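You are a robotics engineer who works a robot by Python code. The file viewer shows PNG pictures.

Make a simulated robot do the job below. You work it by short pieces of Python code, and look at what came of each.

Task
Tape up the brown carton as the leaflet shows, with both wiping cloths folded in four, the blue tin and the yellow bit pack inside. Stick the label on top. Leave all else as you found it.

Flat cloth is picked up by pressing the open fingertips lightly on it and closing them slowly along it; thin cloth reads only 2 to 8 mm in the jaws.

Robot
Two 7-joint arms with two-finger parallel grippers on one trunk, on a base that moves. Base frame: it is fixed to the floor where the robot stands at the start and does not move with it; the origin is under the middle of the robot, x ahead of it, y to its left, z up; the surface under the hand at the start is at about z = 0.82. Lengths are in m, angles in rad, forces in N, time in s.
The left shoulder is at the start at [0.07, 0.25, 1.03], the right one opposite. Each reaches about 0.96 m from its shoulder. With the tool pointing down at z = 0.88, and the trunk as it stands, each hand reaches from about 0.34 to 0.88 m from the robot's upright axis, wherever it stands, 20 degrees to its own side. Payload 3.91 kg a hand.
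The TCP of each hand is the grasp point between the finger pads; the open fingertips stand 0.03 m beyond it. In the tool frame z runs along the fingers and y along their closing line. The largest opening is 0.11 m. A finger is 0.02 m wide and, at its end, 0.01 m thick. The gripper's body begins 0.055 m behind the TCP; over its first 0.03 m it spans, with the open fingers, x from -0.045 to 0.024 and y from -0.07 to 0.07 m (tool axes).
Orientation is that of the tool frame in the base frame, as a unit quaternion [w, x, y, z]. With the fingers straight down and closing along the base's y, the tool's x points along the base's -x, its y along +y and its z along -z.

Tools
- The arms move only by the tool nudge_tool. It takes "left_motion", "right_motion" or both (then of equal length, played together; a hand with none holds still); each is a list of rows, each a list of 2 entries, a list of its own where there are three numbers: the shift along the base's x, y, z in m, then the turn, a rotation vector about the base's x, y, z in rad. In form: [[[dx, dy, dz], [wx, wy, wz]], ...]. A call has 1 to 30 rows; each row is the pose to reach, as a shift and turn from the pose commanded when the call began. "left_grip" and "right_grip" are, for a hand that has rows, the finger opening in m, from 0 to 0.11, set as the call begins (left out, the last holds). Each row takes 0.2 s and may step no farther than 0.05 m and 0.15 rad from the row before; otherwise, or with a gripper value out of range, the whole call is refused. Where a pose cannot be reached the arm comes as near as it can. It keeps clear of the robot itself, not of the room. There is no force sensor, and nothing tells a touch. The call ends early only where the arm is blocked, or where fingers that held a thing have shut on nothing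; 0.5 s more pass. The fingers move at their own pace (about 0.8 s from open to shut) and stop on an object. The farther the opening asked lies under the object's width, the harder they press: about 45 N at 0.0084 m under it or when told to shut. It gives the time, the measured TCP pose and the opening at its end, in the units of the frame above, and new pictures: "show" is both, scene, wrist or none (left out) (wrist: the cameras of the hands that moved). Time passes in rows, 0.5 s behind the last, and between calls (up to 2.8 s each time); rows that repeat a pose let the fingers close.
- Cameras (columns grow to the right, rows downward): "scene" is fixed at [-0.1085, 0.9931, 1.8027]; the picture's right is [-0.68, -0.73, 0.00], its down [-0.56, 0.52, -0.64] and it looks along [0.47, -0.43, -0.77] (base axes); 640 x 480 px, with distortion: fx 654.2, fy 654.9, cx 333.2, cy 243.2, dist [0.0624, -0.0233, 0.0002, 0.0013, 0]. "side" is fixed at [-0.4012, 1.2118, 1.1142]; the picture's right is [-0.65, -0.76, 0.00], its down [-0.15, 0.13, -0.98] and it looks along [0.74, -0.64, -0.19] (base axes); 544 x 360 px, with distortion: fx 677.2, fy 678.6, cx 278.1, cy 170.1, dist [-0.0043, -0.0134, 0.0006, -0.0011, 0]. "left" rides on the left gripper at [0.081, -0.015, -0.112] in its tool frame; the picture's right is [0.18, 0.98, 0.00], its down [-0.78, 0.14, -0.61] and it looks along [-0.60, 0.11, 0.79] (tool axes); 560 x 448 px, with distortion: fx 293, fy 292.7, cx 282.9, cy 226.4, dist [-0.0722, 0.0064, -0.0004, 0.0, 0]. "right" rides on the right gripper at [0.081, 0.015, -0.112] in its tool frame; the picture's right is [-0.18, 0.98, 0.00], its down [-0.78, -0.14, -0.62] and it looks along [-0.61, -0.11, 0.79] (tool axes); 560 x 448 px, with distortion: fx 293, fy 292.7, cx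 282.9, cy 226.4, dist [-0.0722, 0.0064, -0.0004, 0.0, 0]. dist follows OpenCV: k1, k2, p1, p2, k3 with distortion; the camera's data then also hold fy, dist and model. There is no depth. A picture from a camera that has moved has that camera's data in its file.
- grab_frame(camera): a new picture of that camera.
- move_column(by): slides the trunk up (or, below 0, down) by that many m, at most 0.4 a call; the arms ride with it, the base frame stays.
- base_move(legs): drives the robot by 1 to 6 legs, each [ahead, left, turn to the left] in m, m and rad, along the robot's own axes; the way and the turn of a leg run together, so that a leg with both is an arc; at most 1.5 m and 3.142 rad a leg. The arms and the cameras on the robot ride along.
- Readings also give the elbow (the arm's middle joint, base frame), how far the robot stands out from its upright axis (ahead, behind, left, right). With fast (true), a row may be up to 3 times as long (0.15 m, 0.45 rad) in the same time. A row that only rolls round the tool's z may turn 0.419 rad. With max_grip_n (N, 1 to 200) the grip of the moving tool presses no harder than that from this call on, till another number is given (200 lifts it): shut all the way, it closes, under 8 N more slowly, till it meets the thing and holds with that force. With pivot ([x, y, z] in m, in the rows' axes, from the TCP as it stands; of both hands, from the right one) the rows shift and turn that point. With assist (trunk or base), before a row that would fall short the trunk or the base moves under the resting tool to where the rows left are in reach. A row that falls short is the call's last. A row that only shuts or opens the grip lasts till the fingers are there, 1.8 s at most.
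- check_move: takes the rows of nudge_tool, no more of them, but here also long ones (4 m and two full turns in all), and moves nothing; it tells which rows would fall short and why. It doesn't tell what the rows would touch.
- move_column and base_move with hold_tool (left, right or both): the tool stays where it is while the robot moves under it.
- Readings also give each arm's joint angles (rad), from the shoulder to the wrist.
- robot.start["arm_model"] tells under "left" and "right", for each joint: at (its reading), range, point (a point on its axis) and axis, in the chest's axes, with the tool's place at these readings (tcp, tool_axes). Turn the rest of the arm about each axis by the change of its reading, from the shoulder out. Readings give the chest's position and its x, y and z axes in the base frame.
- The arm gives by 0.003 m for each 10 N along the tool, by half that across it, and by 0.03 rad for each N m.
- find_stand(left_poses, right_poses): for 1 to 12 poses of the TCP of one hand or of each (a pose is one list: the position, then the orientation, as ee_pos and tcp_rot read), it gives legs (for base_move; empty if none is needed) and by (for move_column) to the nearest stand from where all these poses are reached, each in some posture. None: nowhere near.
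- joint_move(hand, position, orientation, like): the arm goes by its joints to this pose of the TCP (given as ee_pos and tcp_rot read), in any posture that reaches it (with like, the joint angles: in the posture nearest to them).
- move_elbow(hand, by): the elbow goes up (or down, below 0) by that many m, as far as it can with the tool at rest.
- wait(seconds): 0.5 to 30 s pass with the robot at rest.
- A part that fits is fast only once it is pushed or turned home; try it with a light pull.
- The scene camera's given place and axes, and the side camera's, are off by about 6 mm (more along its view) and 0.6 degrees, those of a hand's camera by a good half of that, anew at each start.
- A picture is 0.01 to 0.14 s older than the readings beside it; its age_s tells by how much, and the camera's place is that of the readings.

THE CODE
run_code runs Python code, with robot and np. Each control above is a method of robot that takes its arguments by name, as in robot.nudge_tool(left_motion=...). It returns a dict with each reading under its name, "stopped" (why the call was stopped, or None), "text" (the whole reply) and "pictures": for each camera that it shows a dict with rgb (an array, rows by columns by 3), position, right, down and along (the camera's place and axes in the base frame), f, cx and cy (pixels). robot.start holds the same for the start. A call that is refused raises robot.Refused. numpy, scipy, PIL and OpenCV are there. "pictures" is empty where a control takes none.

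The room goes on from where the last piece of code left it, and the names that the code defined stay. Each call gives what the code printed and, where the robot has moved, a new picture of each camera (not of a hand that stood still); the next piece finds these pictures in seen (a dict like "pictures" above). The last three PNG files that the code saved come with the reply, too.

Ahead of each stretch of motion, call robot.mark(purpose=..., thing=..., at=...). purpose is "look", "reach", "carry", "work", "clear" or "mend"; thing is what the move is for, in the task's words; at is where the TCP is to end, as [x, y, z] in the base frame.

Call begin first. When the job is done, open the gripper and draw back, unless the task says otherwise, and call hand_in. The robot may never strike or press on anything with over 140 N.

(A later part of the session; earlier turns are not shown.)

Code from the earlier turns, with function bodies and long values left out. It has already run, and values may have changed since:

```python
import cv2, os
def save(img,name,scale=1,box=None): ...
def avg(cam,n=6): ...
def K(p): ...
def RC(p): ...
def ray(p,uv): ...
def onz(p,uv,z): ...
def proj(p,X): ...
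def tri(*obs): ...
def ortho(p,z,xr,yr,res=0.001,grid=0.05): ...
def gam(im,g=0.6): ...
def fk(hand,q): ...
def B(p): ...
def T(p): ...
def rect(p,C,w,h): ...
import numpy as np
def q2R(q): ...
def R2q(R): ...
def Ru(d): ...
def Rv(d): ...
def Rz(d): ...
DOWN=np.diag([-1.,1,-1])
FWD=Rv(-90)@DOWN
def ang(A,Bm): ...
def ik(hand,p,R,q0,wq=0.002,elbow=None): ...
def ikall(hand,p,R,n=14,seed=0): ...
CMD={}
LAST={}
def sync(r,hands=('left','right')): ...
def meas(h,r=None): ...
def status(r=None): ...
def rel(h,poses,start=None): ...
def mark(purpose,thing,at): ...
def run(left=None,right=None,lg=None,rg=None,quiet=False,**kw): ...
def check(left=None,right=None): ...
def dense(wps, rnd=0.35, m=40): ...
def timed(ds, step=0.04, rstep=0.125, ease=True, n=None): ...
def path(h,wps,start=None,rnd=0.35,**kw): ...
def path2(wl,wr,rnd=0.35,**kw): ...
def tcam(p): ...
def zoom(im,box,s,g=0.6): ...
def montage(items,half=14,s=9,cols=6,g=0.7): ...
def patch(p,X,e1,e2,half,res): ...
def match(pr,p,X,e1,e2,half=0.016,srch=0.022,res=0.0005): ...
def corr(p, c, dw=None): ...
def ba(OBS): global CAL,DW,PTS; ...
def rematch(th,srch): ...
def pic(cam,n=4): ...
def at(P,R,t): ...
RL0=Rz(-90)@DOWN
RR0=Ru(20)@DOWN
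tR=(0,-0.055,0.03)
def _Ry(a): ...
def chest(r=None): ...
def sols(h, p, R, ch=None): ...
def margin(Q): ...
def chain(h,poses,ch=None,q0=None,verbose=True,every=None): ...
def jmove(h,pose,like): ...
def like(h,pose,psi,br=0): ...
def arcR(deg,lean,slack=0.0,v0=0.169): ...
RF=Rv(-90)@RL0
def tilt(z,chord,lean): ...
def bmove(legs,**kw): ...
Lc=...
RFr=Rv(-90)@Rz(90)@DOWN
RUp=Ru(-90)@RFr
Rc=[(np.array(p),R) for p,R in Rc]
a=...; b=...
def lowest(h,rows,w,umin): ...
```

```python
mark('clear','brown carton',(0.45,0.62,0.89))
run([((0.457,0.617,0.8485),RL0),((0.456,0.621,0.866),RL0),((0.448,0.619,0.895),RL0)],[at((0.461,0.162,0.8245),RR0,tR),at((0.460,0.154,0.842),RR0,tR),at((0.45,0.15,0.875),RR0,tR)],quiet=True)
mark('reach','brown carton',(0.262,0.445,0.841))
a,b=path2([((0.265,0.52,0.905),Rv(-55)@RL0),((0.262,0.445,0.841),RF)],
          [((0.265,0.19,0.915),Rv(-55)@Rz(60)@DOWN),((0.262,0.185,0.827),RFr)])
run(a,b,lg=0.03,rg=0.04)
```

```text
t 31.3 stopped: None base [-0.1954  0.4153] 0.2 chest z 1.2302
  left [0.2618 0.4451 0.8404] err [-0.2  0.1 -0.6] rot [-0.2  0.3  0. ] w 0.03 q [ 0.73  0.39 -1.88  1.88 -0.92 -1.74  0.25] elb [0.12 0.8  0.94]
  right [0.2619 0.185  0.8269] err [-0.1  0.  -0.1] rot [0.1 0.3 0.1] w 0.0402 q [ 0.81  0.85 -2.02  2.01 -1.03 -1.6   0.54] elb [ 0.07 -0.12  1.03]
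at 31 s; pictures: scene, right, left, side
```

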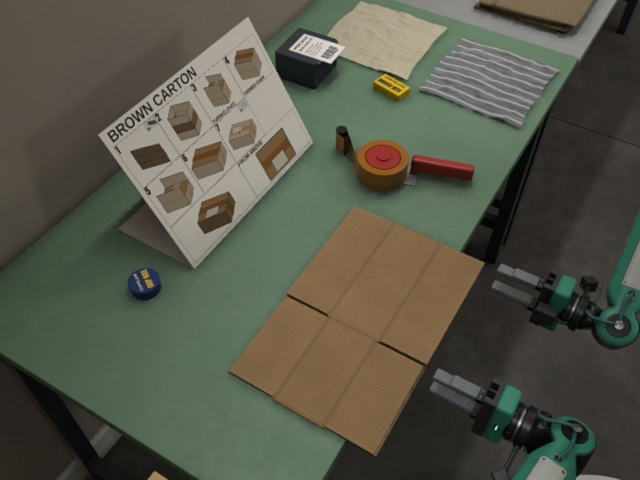

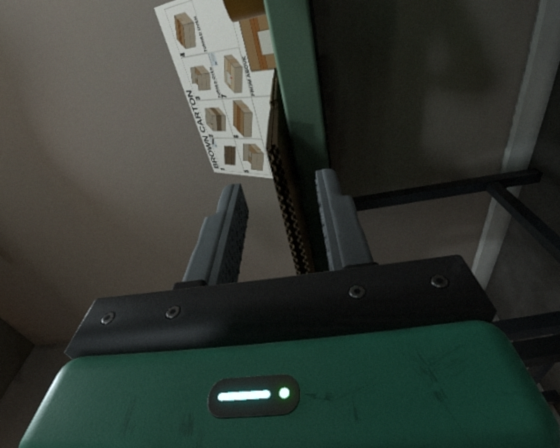

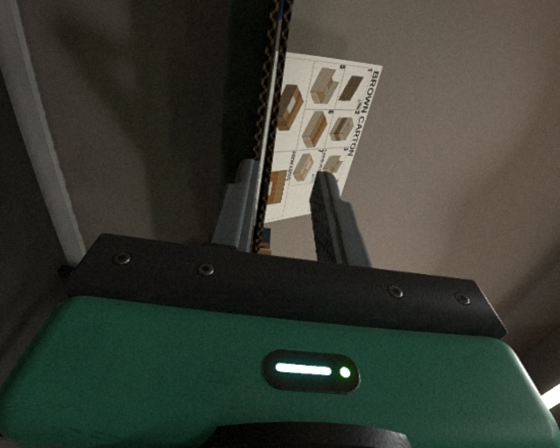

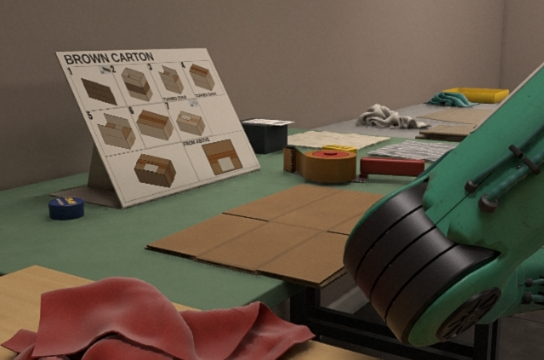

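```python
def front(p,u,vr,zr,res=0.0002,g=0.5,grid=(0.02,0.005),zs=1):
    vs=np.arange(vr[1],vr[0],-res);zz=np.arange(zr[1],zr[0],-res/zs);V,Z=np.meshgrid(vs,zz)
    uv=proj(p,np.stack([np.full(V.size,u),V.ravel(),Z.ravel()],1)).reshape(V.shape+(2,)).astype(np.float32)
    im=np.ascontiguousarray(gam(cv2.remap(p['rgb'],uv[...,0],uv[...,1],cv2.INTER_CUBIC),g))
    for v in np.arange(np.ceil(vr[0]/grid[0])*grid[0],vr[1],grid[0]):
        c=int((vr[1]-v)/res);cv2.line(im,(c,0),(c,14),(255,255,0),1);cv2.putText(im,'%.2f'%v,(c+2,24),0,0.45,(255,255,0),1)
    for z in np.arange(np.ceil(zr[0]/grid[1])*grid[1],zr[1],grid[1]):
        r_=int((zr[1]-z)/res*zs)
        for c in range(0,im.shape[1],150): cv2.line(im,(c,r_),(c+12,r_),(0,255,255),1)
        cv2.putText(im,'%.3f'%z,(14,r_+4),0,0.45,(0,255,255),1)
    return im
G7={c:pic(c,16) for c in ['right','left','scene']}
save(front(G7['left'],0.321,(0.36,0.62),(0.80,0.85),zs=2),'a.png')
save(front(G7['right'],0.321,(0.14,0.38),(0.80,0.85),zs=2),'b.png')
save(ortho(G7['scene'],0.829,(0.27,0.64),(0.12,0.66),0.0004),'c.png')
```

```text
at 31 s; pictures: a.png, b.png, c.png
```

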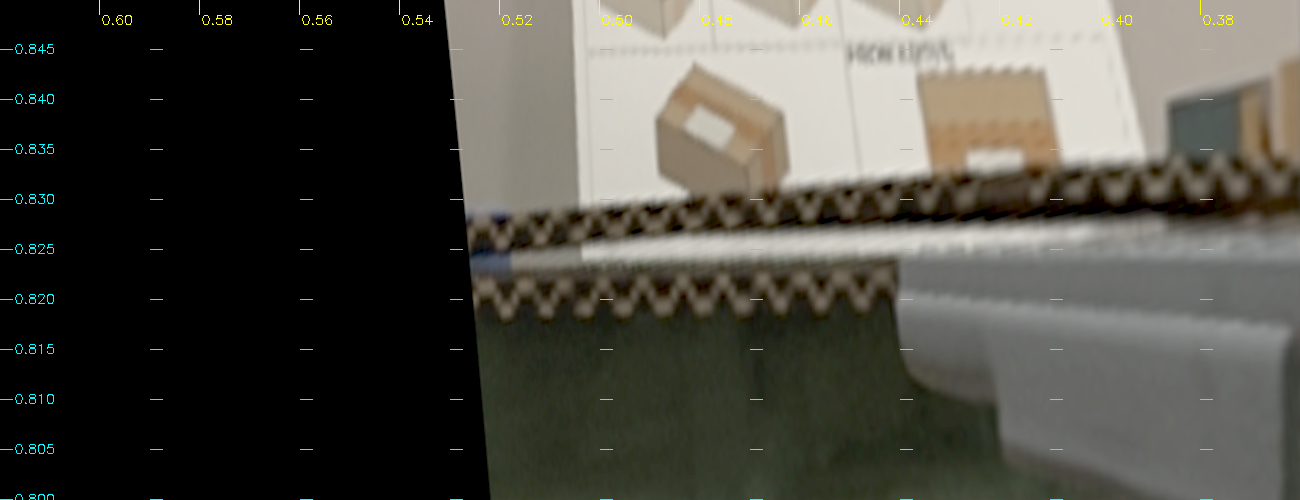

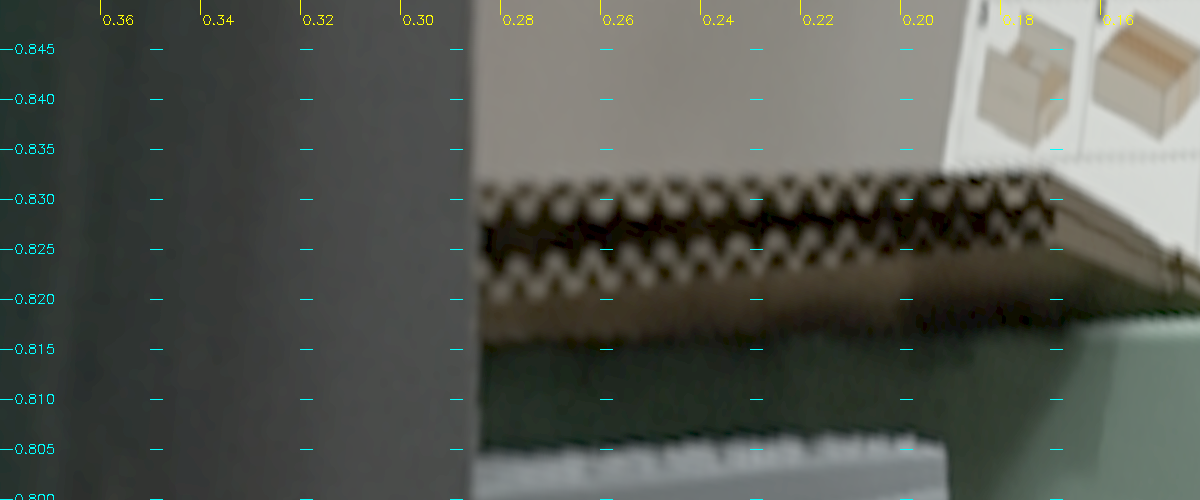

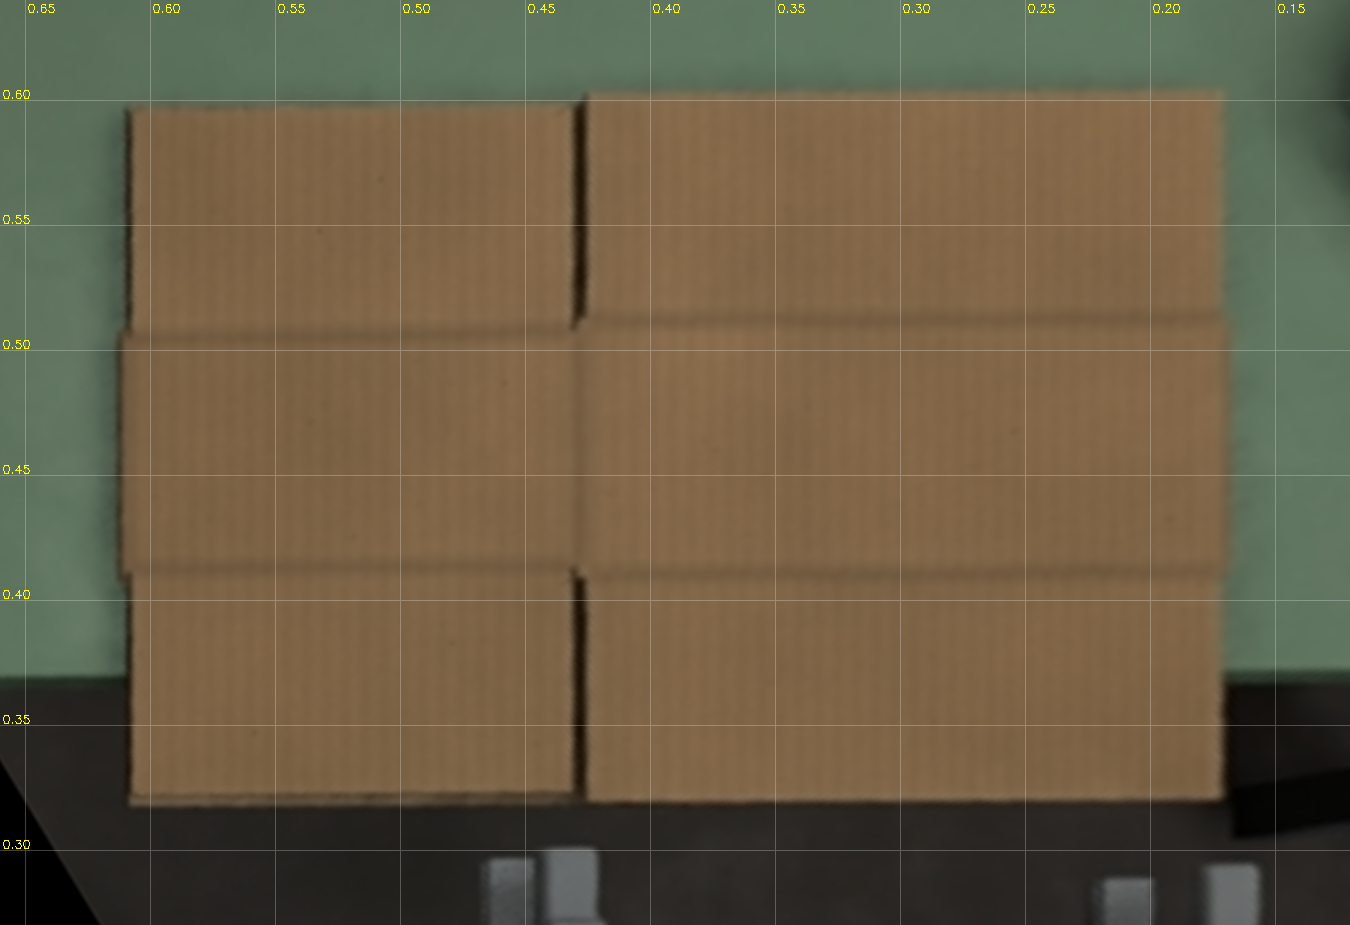

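```python
tL=(0,-0.025,0.03);RFu=Rv(-10)@RF
pR=(np.array((0.325,0.182,0.8287)),RFr);pL=at((0.311,0.445,0.826),RFu,tL)
mark('reach','brown carton',pR[0])
a,b=path2([pL],[((0.285,0.182,0.8287),RFr),pR],step=0.025)
run(a,b,quiet=True)
run(None,[pR],rg=0.0,max_grip_n=12)
G8={c:pic(c,16) for c in ['right','left','scene']}
save(np.vstack([front(G7['left'],0.321,(0.36,0.56),(0.81,0.84),res=0.00015,zs=1.5),front(G8['left'],0.321,(0.36,0.56),(0.81,0.84),res=0.00015,zs=1.5)]),'a.png')
save(gam(G8['left']['rgb'],0.5),'b.png',5,(190,60,390,270))
```

```text
t 35.0 stopped: None base [-0.1954  0.4153] 0.2 chest z 1.2302
  left [0.2764 0.4455 0.8448] err [-0.8  0.5 -0.6] rot [0.2 0.2 0.1] w 0.03 q [ 0.7   0.38 -1.85  1.78 -1.1  -1.73  0.27] elb [0.11 0.79 0.94]
  right [0.3251 0.1825 0.8286] err [ 0.1  0.5 -0.1] rot [-0.3  0.2  0.1] w 0.0072 q [ 0.87  0.83 -1.96  1.92 -0.95 -1.48  0.56] elb [ 0.09 -0.12  1.04]
at 35 s; pictures: scene, right, left, side, a.png, b.png
```

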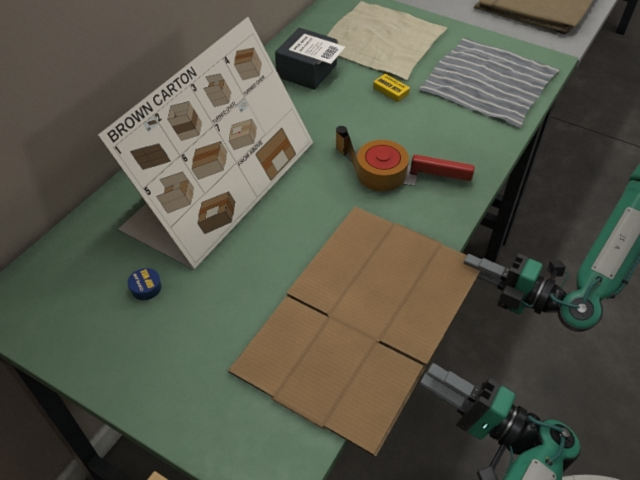

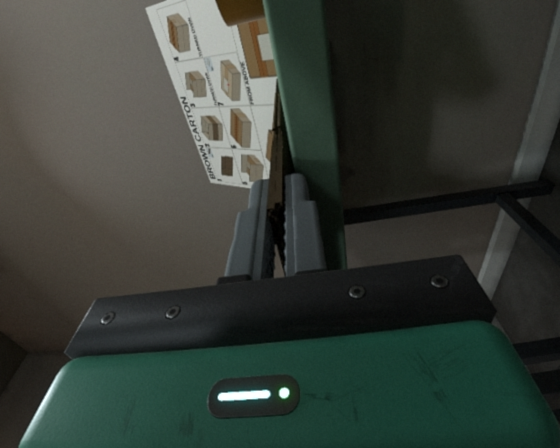

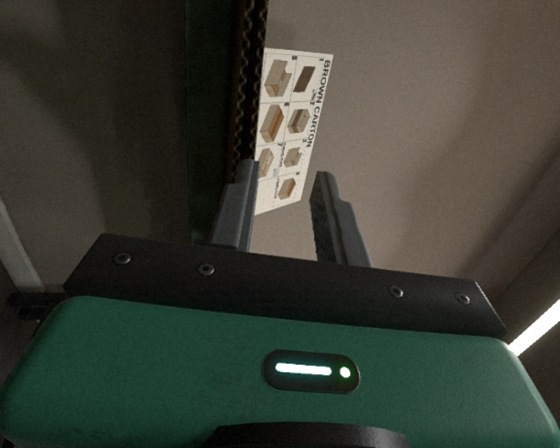

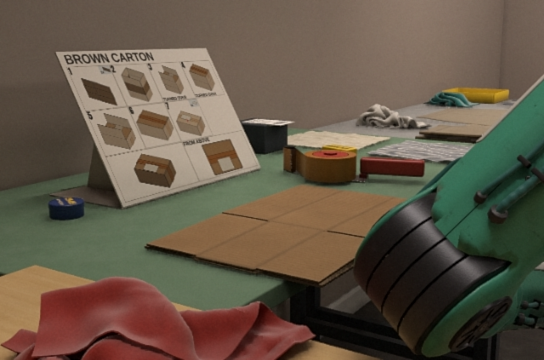

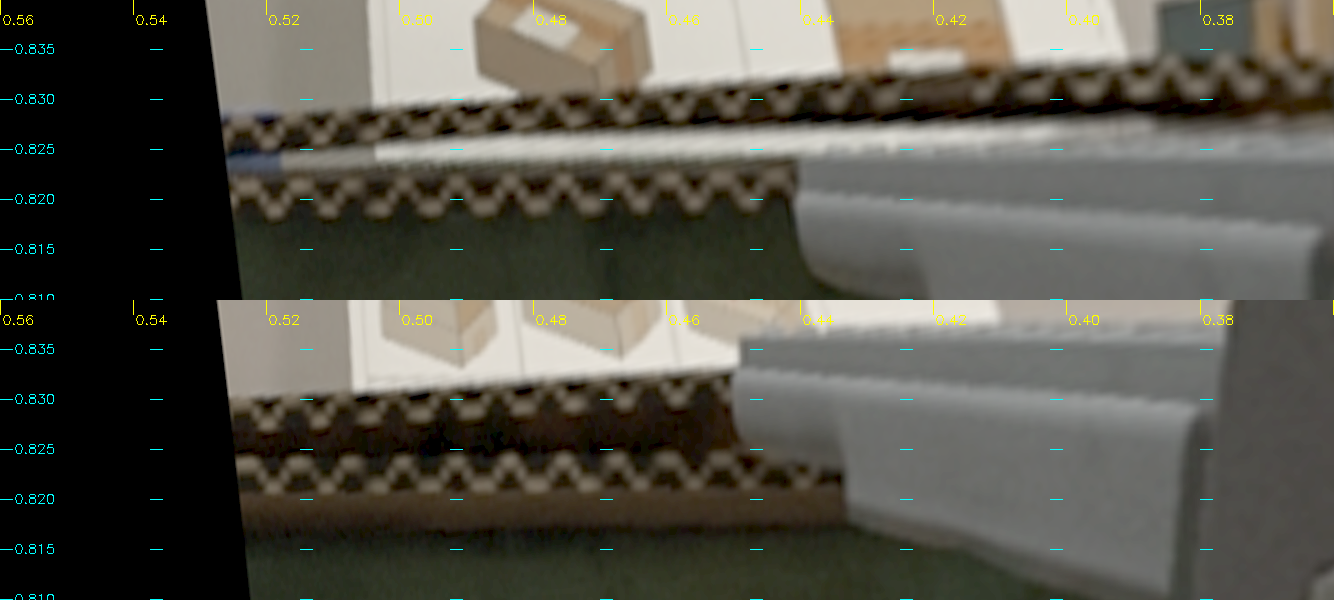

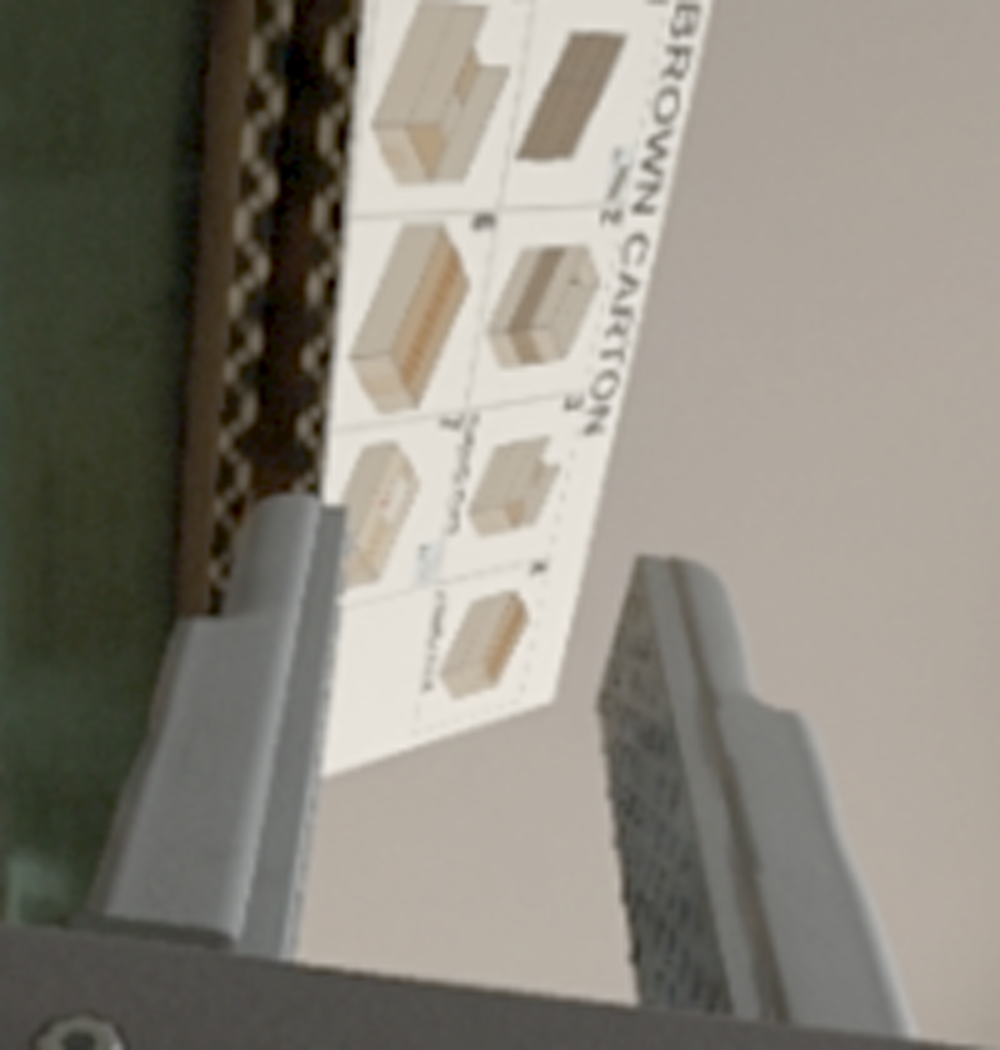

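```python
run(None,[CMD['right']],rg=0.0,max_grip_n=30,quiet=True)
a=[at((0.319,0.445,0.8265),RFu,tL),at((0.3245,0.445,0.8262),RFu,tL),at((0.3255,0.445,0.824),RFu,tL),at((0.326,0.445,0.820),RFu,tL),at((0.3265,0.445,0.8165),RFu,tL)]
mark('work','brown carton',a[-1][0])
run(a)
G9={c:pic(c,16) for c in ['left','scene','side']}
save(np.vstack([front(G8['left'],0.321,(0.36,0.56),(0.80,0.845),res=0.00015,zs=1.5),front(G9['left'],0.321,(0.36,0.56),(0.80,0.845),res=0.00015,zs=1.5)]),'a.png')
save(gam(G9['left']['rgb'],0.5),'b.png',5,(190,60,390,270))
save(gam(G9['scene']['rgb'],0.6),'c.png',8,(360,310,480,430))
```

```text
t 36.7 stopped: None base [-0.1955  0.4154] 0.2 chest z 1.2303
  left [0.2898 0.4455 0.8381] err [-2.8  0.5  2.2] rot [-0.1 -0.3  0.1] w 0.0291 q [ 0.7   0.37 -1.84  1.73 -1.1  -1.7   0.31] elb [0.11 0.79 0.94]
  right [0.3248 0.1821 0.8304] err [-0.2  0.1  1.7] rot [-0.3 -0.5 -0.9] w 0.0066 q [ 0.87  0.83 -1.95  1.91 -0.95 -1.5   0.56] elb [ 0.09 -0.12  1.04]
at 37 s; pictures: scene, left, side, a.png, b.png, c.png
```

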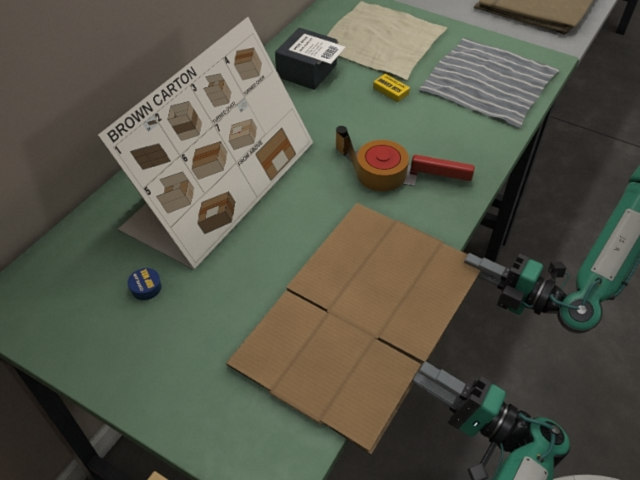

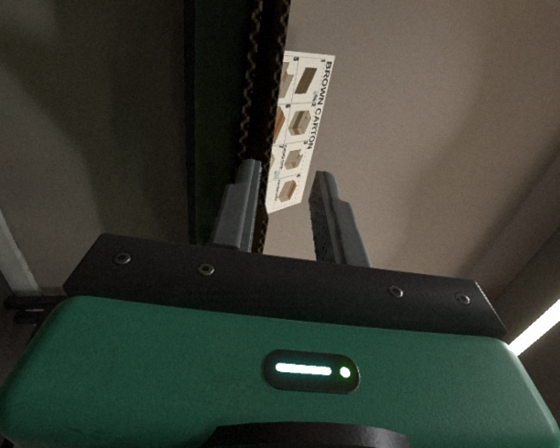

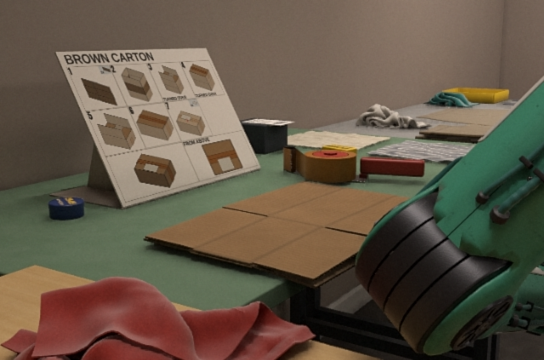

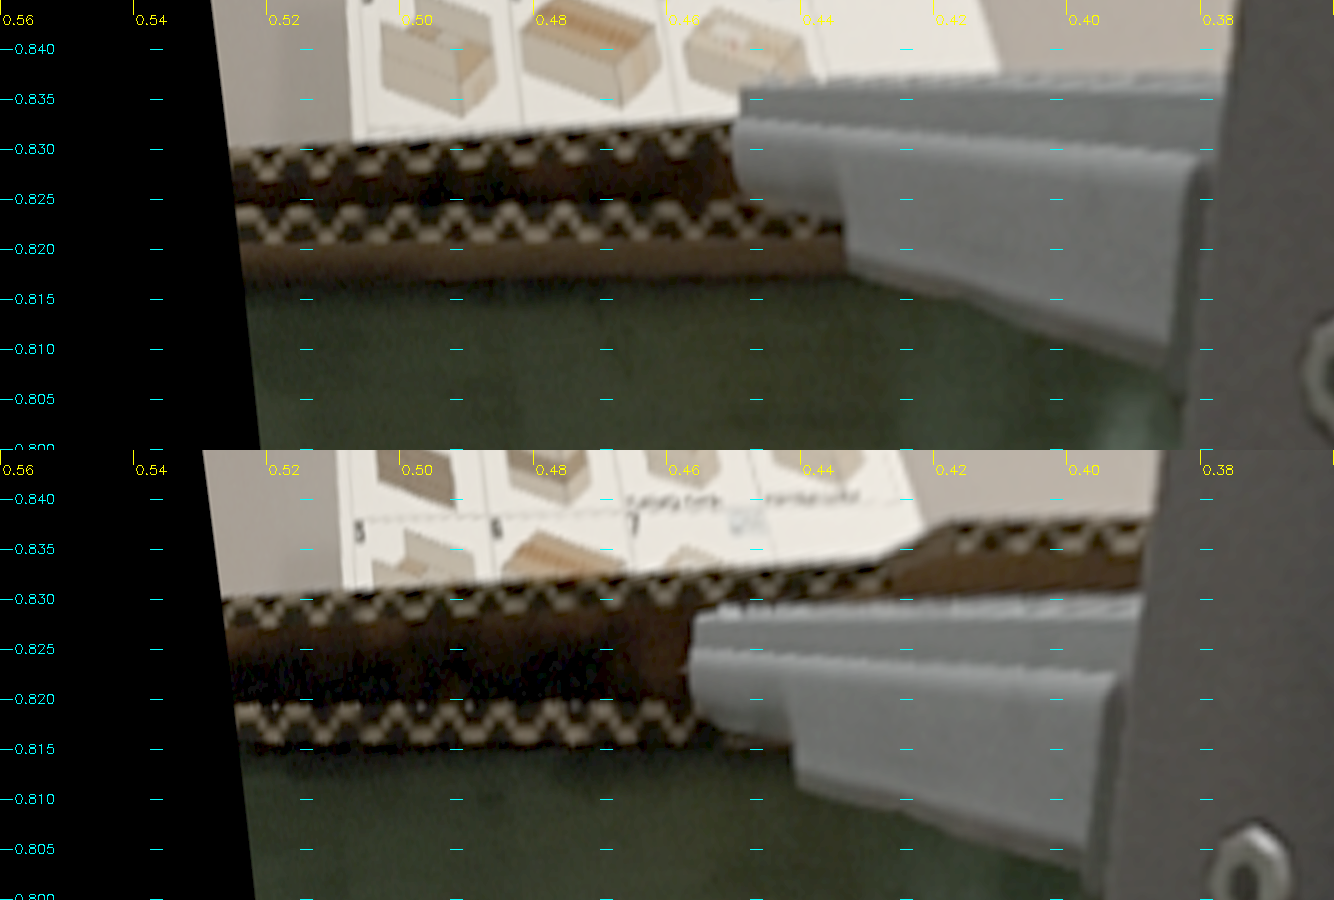

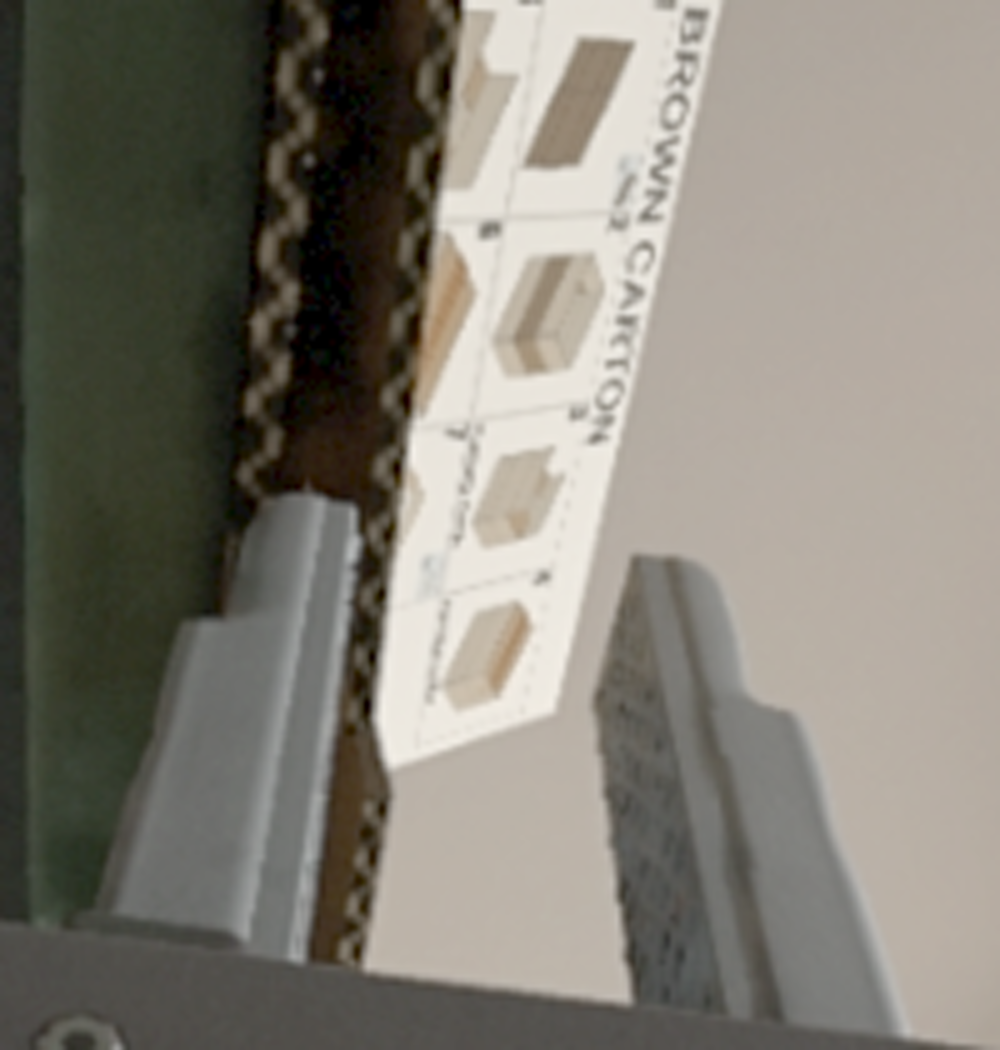

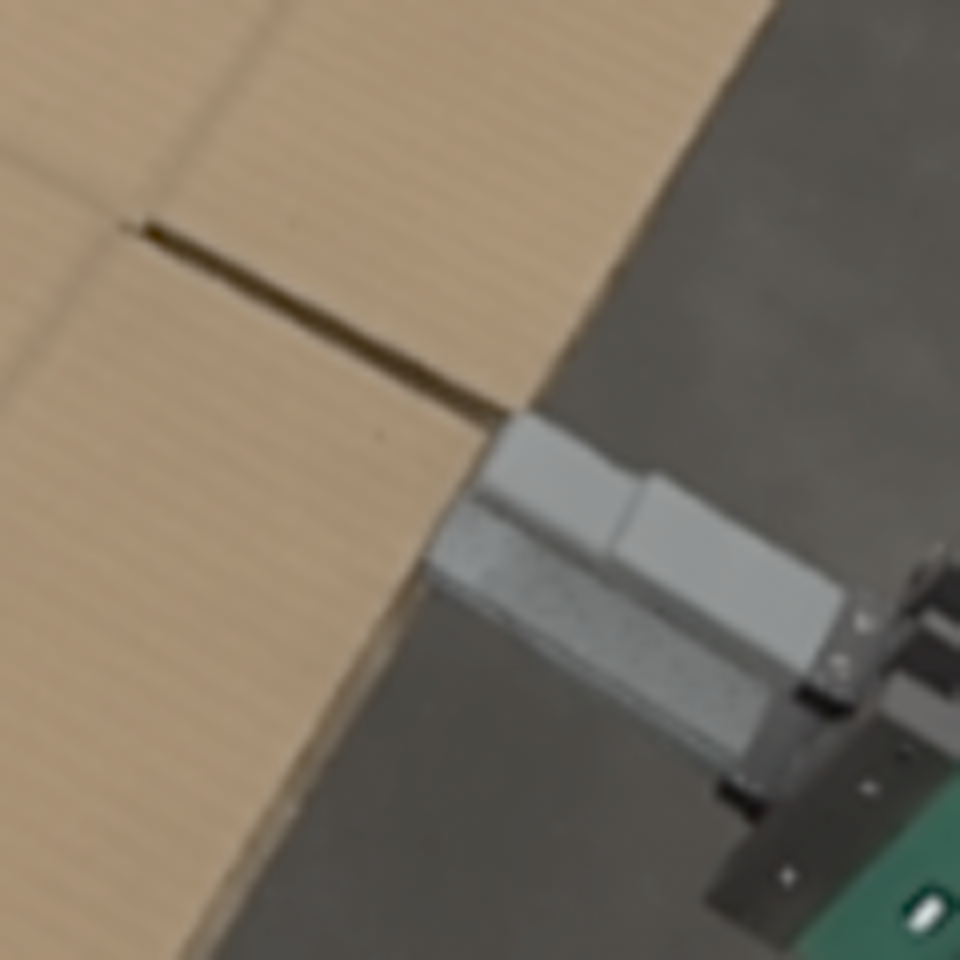

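```python
a=[at((0.326,0.445,0.8135),Rv(-9)@RF,tL),at((0.3275,0.445,0.8125),Rv(-6)@RF,tL),at((0.332,0.445,0.8125),Rv(-3)@RF,tL),at((0.336,0.445,0.813),Rv(-1)@RF,tL)]
mark('work','brown carton',a[-1][0])
run(a)
G10={c:pic(c,12) for c in ['left','scene','side']}
save(np.vstack([front(G9['left'],0.321,(0.36,0.56),(0.80,0.845),res=0.00015,zs=1.5),front(G10['left'],0.321,(0.36,0.56),(0.80,0.845),res=0.00015,zs=1.5)]),'a.png')
save(gam(G10['scene']['rgb'],0.6),'c.png',8,(360,310,480,430))
```

```text
t 37.9 stopped: None base [-0.1956  0.4154] 0.2 chest z 1.2302
  left [0.299  0.4451 0.8404] err [-6.5  0.1  2.9] rot [-0.1 -0.4 -0.1] w 0.0285 q [ 0.71  0.39 -1.78  1.8  -0.94 -1.62  0.25] elb [0.12 0.8  0.94]
  right [0.3232 0.1822 0.8316] err [-1.8  0.2  2.9] rot [-0.2 -1.2 -1.3] w 0.0069 q [ 0.86  0.82 -1.95  1.91 -0.95 -1.52  0.56] elb [ 0.09 -0.11  1.04]
at 38 s; pictures: scene, left, side, a.png, c.png
```

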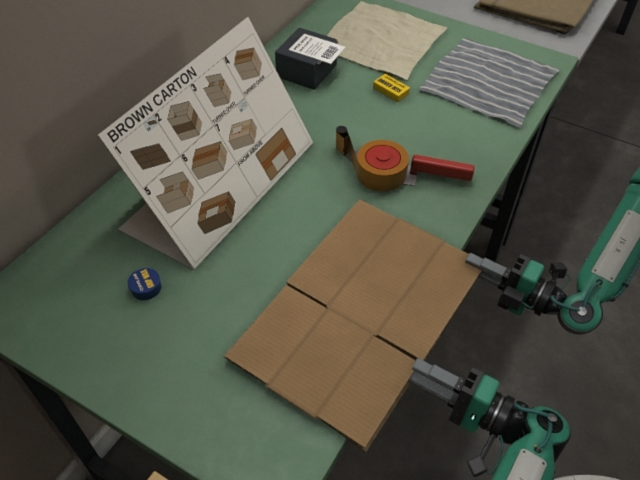

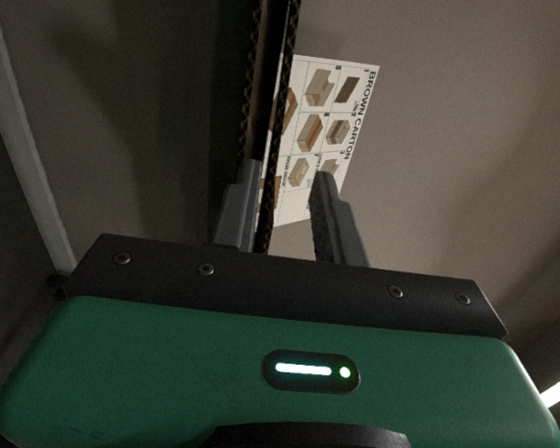

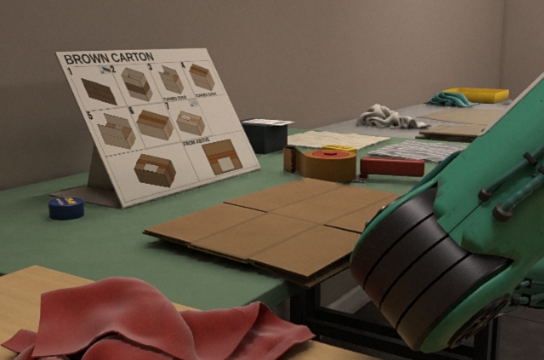

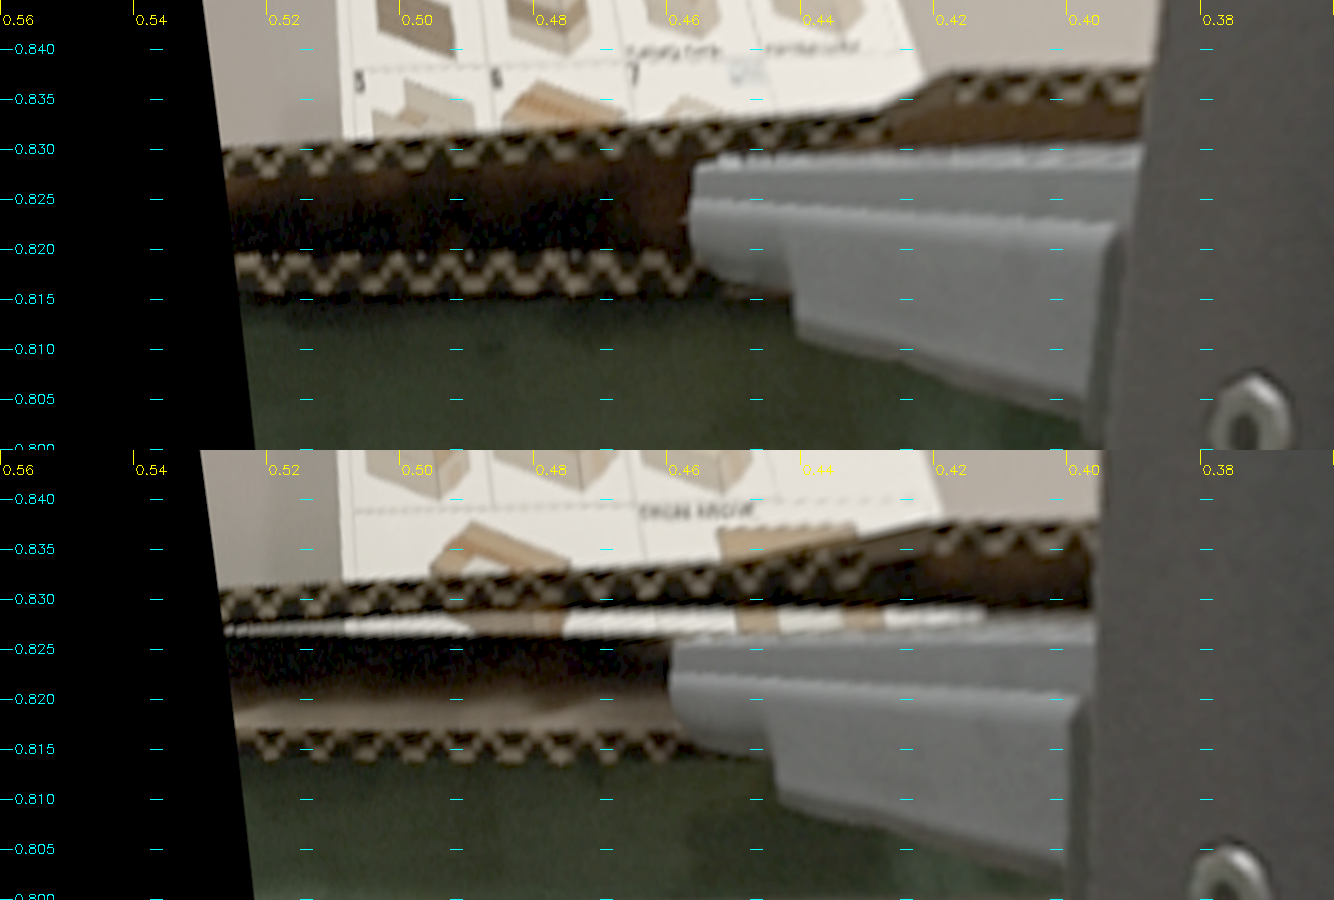

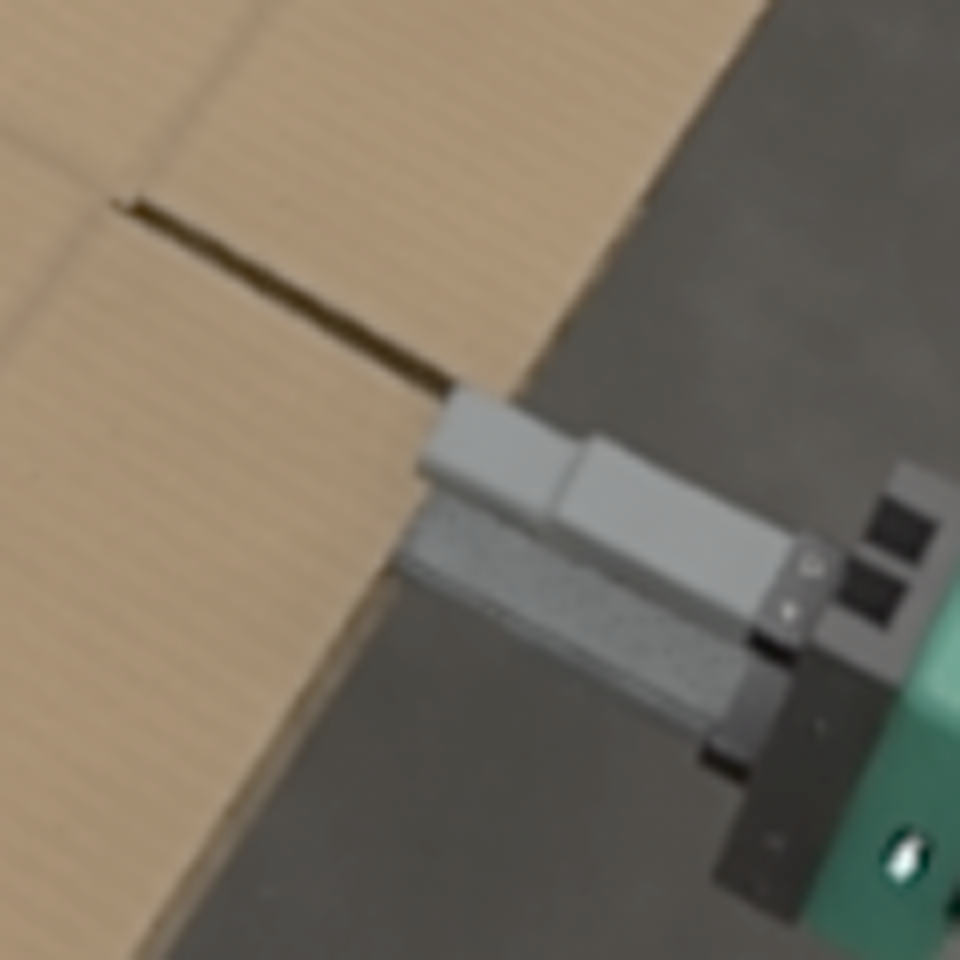

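```python
a=[at((0.335,0.445,0.8155),RF,tL),at((0.336,0.445,0.8175),RF,tL),at((0.340,0.445,0.818),RF,tL)]
mark('work','brown carton',a[-1][0])
run(a)
G11={c:pic(c,12) for c in ['left','scene','side']}
save(np.vstack([front(G10['left'],0.326,(0.36,0.56),(0.80,0.845),res=0.00015,zs=1.5),front(G11['left'],0.326,(0.36,0.56),(0.80,0.845),res=0.00015,zs=1.5)]),'a.png')
save(gam(G11['scene']['rgb'],0.6),'c.png',8,(360,310,480,430))
```

```text
t 38.8 stopped: None base [-0.1953  0.4153] 0.2 chest z 1.2302
  left [0.3056 0.4448 0.8451] err [-4.4 -0.2  2.1] rot [-0.  -0.1 -0.1] w 0.0291 q [ 0.73  0.39 -1.78  1.82 -0.9  -1.62  0.24] elb [0.12 0.8  0.95]
  right [0.3241 0.182  0.8303] err [-0.9 -0.   1.6] rot [-0.3 -0.7 -1.4] w 0.0069 q [ 0.86  0.82 -1.94  1.91 -0.94 -1.51  0.56] elb [ 0.09 -0.11  1.04]
at 39 s; pictures: scene, left, side, a.png, c.png
```

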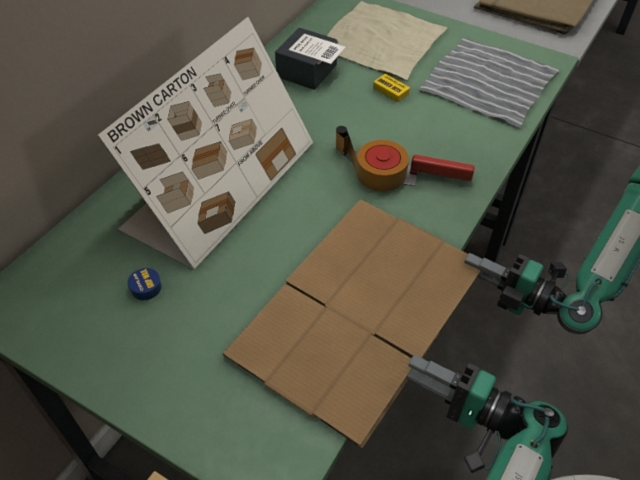

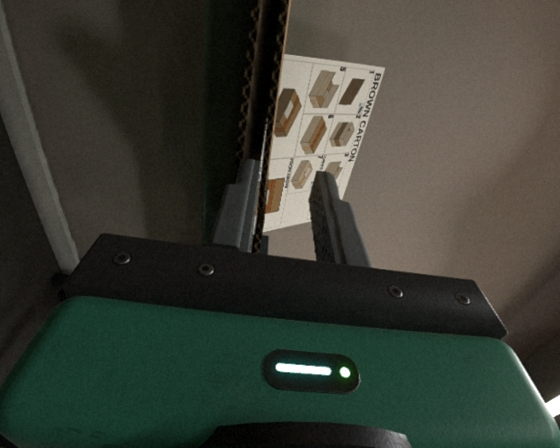

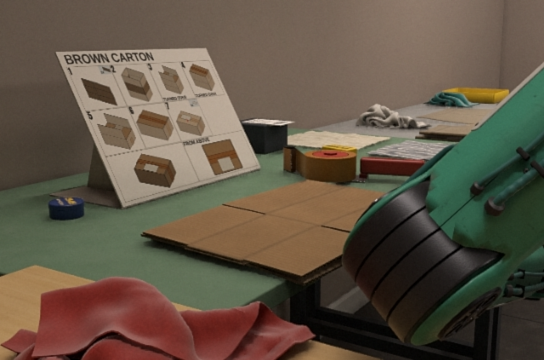

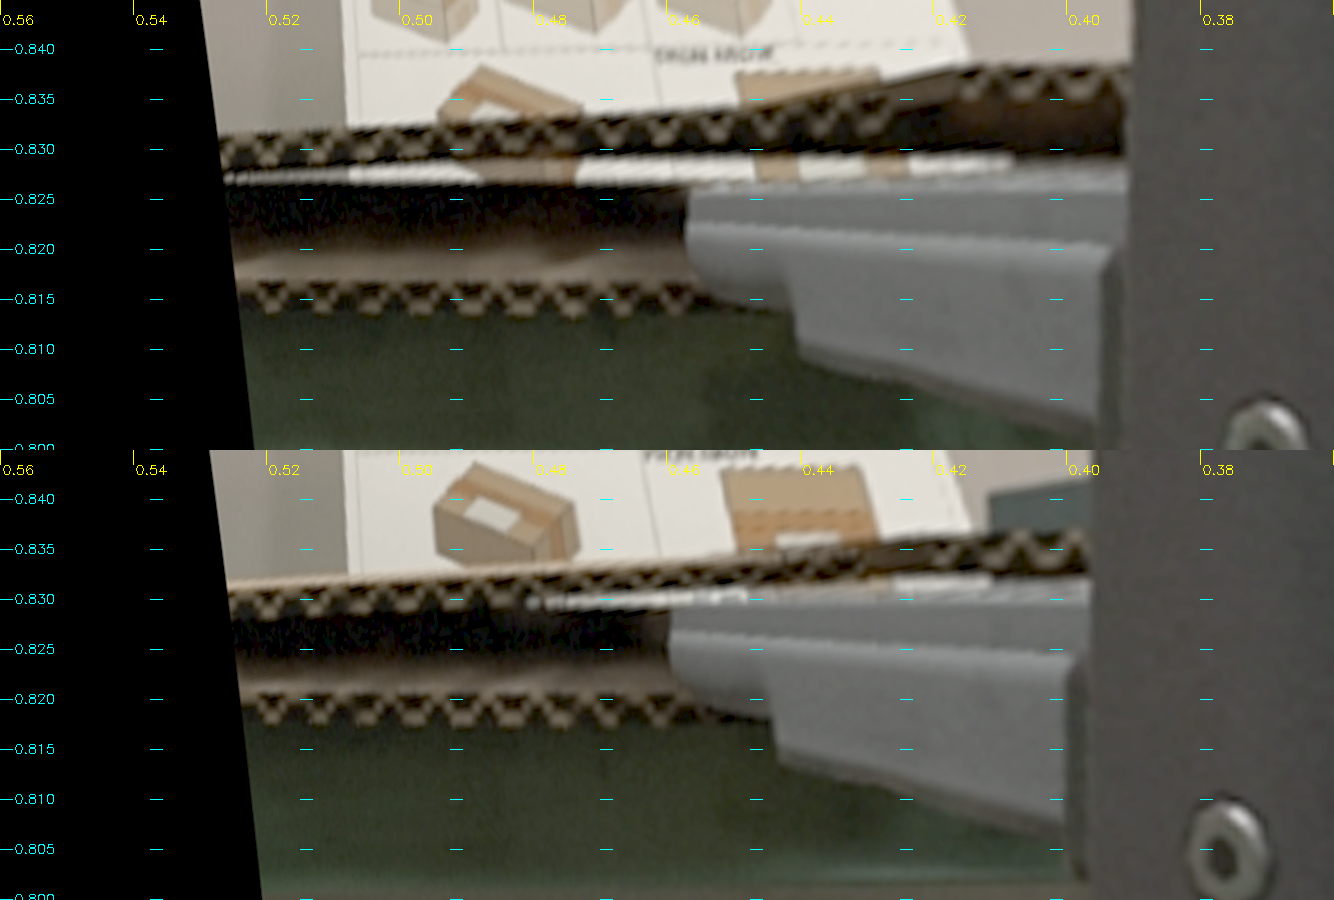

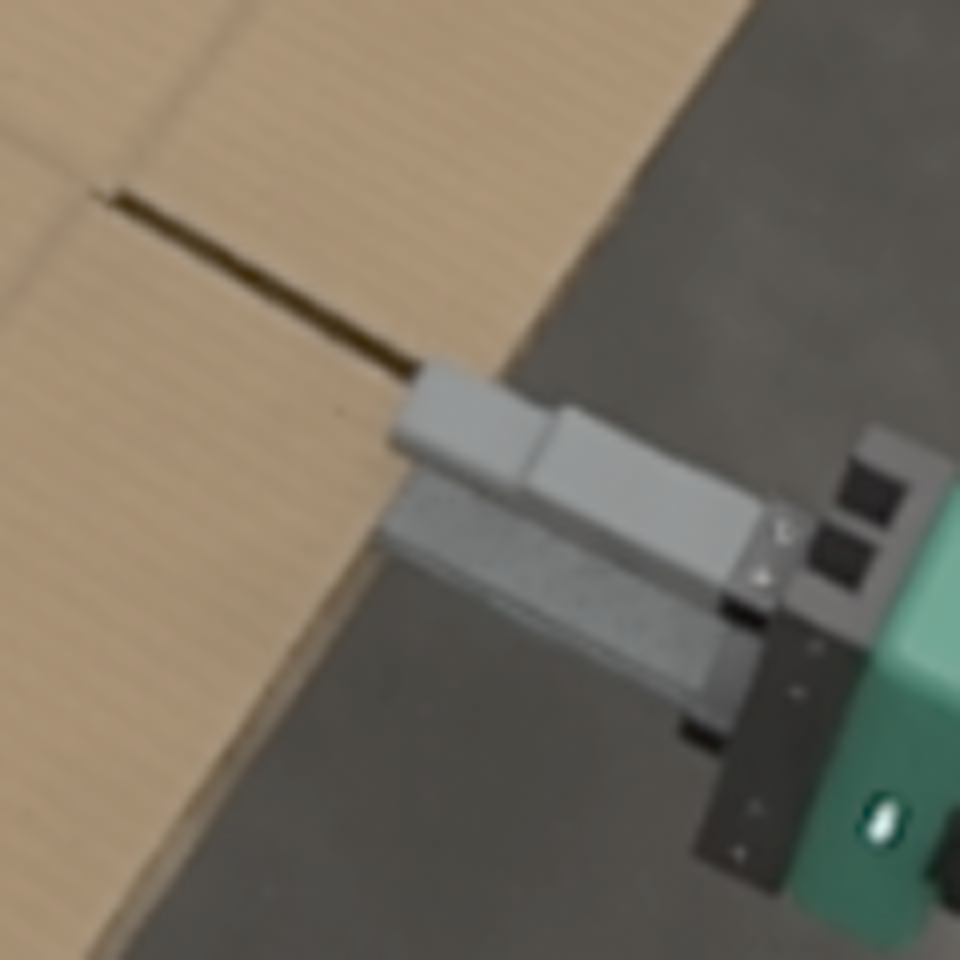

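```python
a=[at((0.3395,0.451,0.8155),Rv(-2)@RF,tL),at((0.3405,0.461,0.8150),Rv(-4)@RF,tL),at((0.3425,0.471,0.8152),Rv(-6)@RF,tL),at((0.345,0.481,0.8155),Rv(-7)@RF,tL),at((0.347,0.489,0.8158),Rv(-7)@RF,tL)]
mark('work','brown carton',a[-1][0])
run(a)
G12={c:pic(c,12) for c in ['left','scene','side']}
save(front(G12['left'],0.333,(0.40,0.60),(0.80,0.845),res=0.00015,zs=1.5),'a.png')
save(gam(G12['scene']['rgb'],0.6),'c.png',8,(340,320,460,440))
```

```text
t 40.2 stopped: None base [-0.1954  0.4152] 0.2 chest z 1.2304
  left [0.3117 0.4845 0.8412] err [-2.5 -4.5  4.2] rot [-0.8 -0.5 -0.8] w 0.0288 q [ 0.74  0.47 -1.82  1.79 -1.04 -1.62  0.36] elb [0.11 0.83 0.96]
  right [0.3235 0.1821 0.8307] err [-1.5  0.1  2. ] rot [-0.4 -1.1 -0.8] w 0.0069 q [ 0.86  0.82 -1.95  1.91 -0.96 -1.51  0.56] elb [ 0.09 -0.12  1.04]
at 40 s; pictures: scene, left, side, a.png, c.png
```

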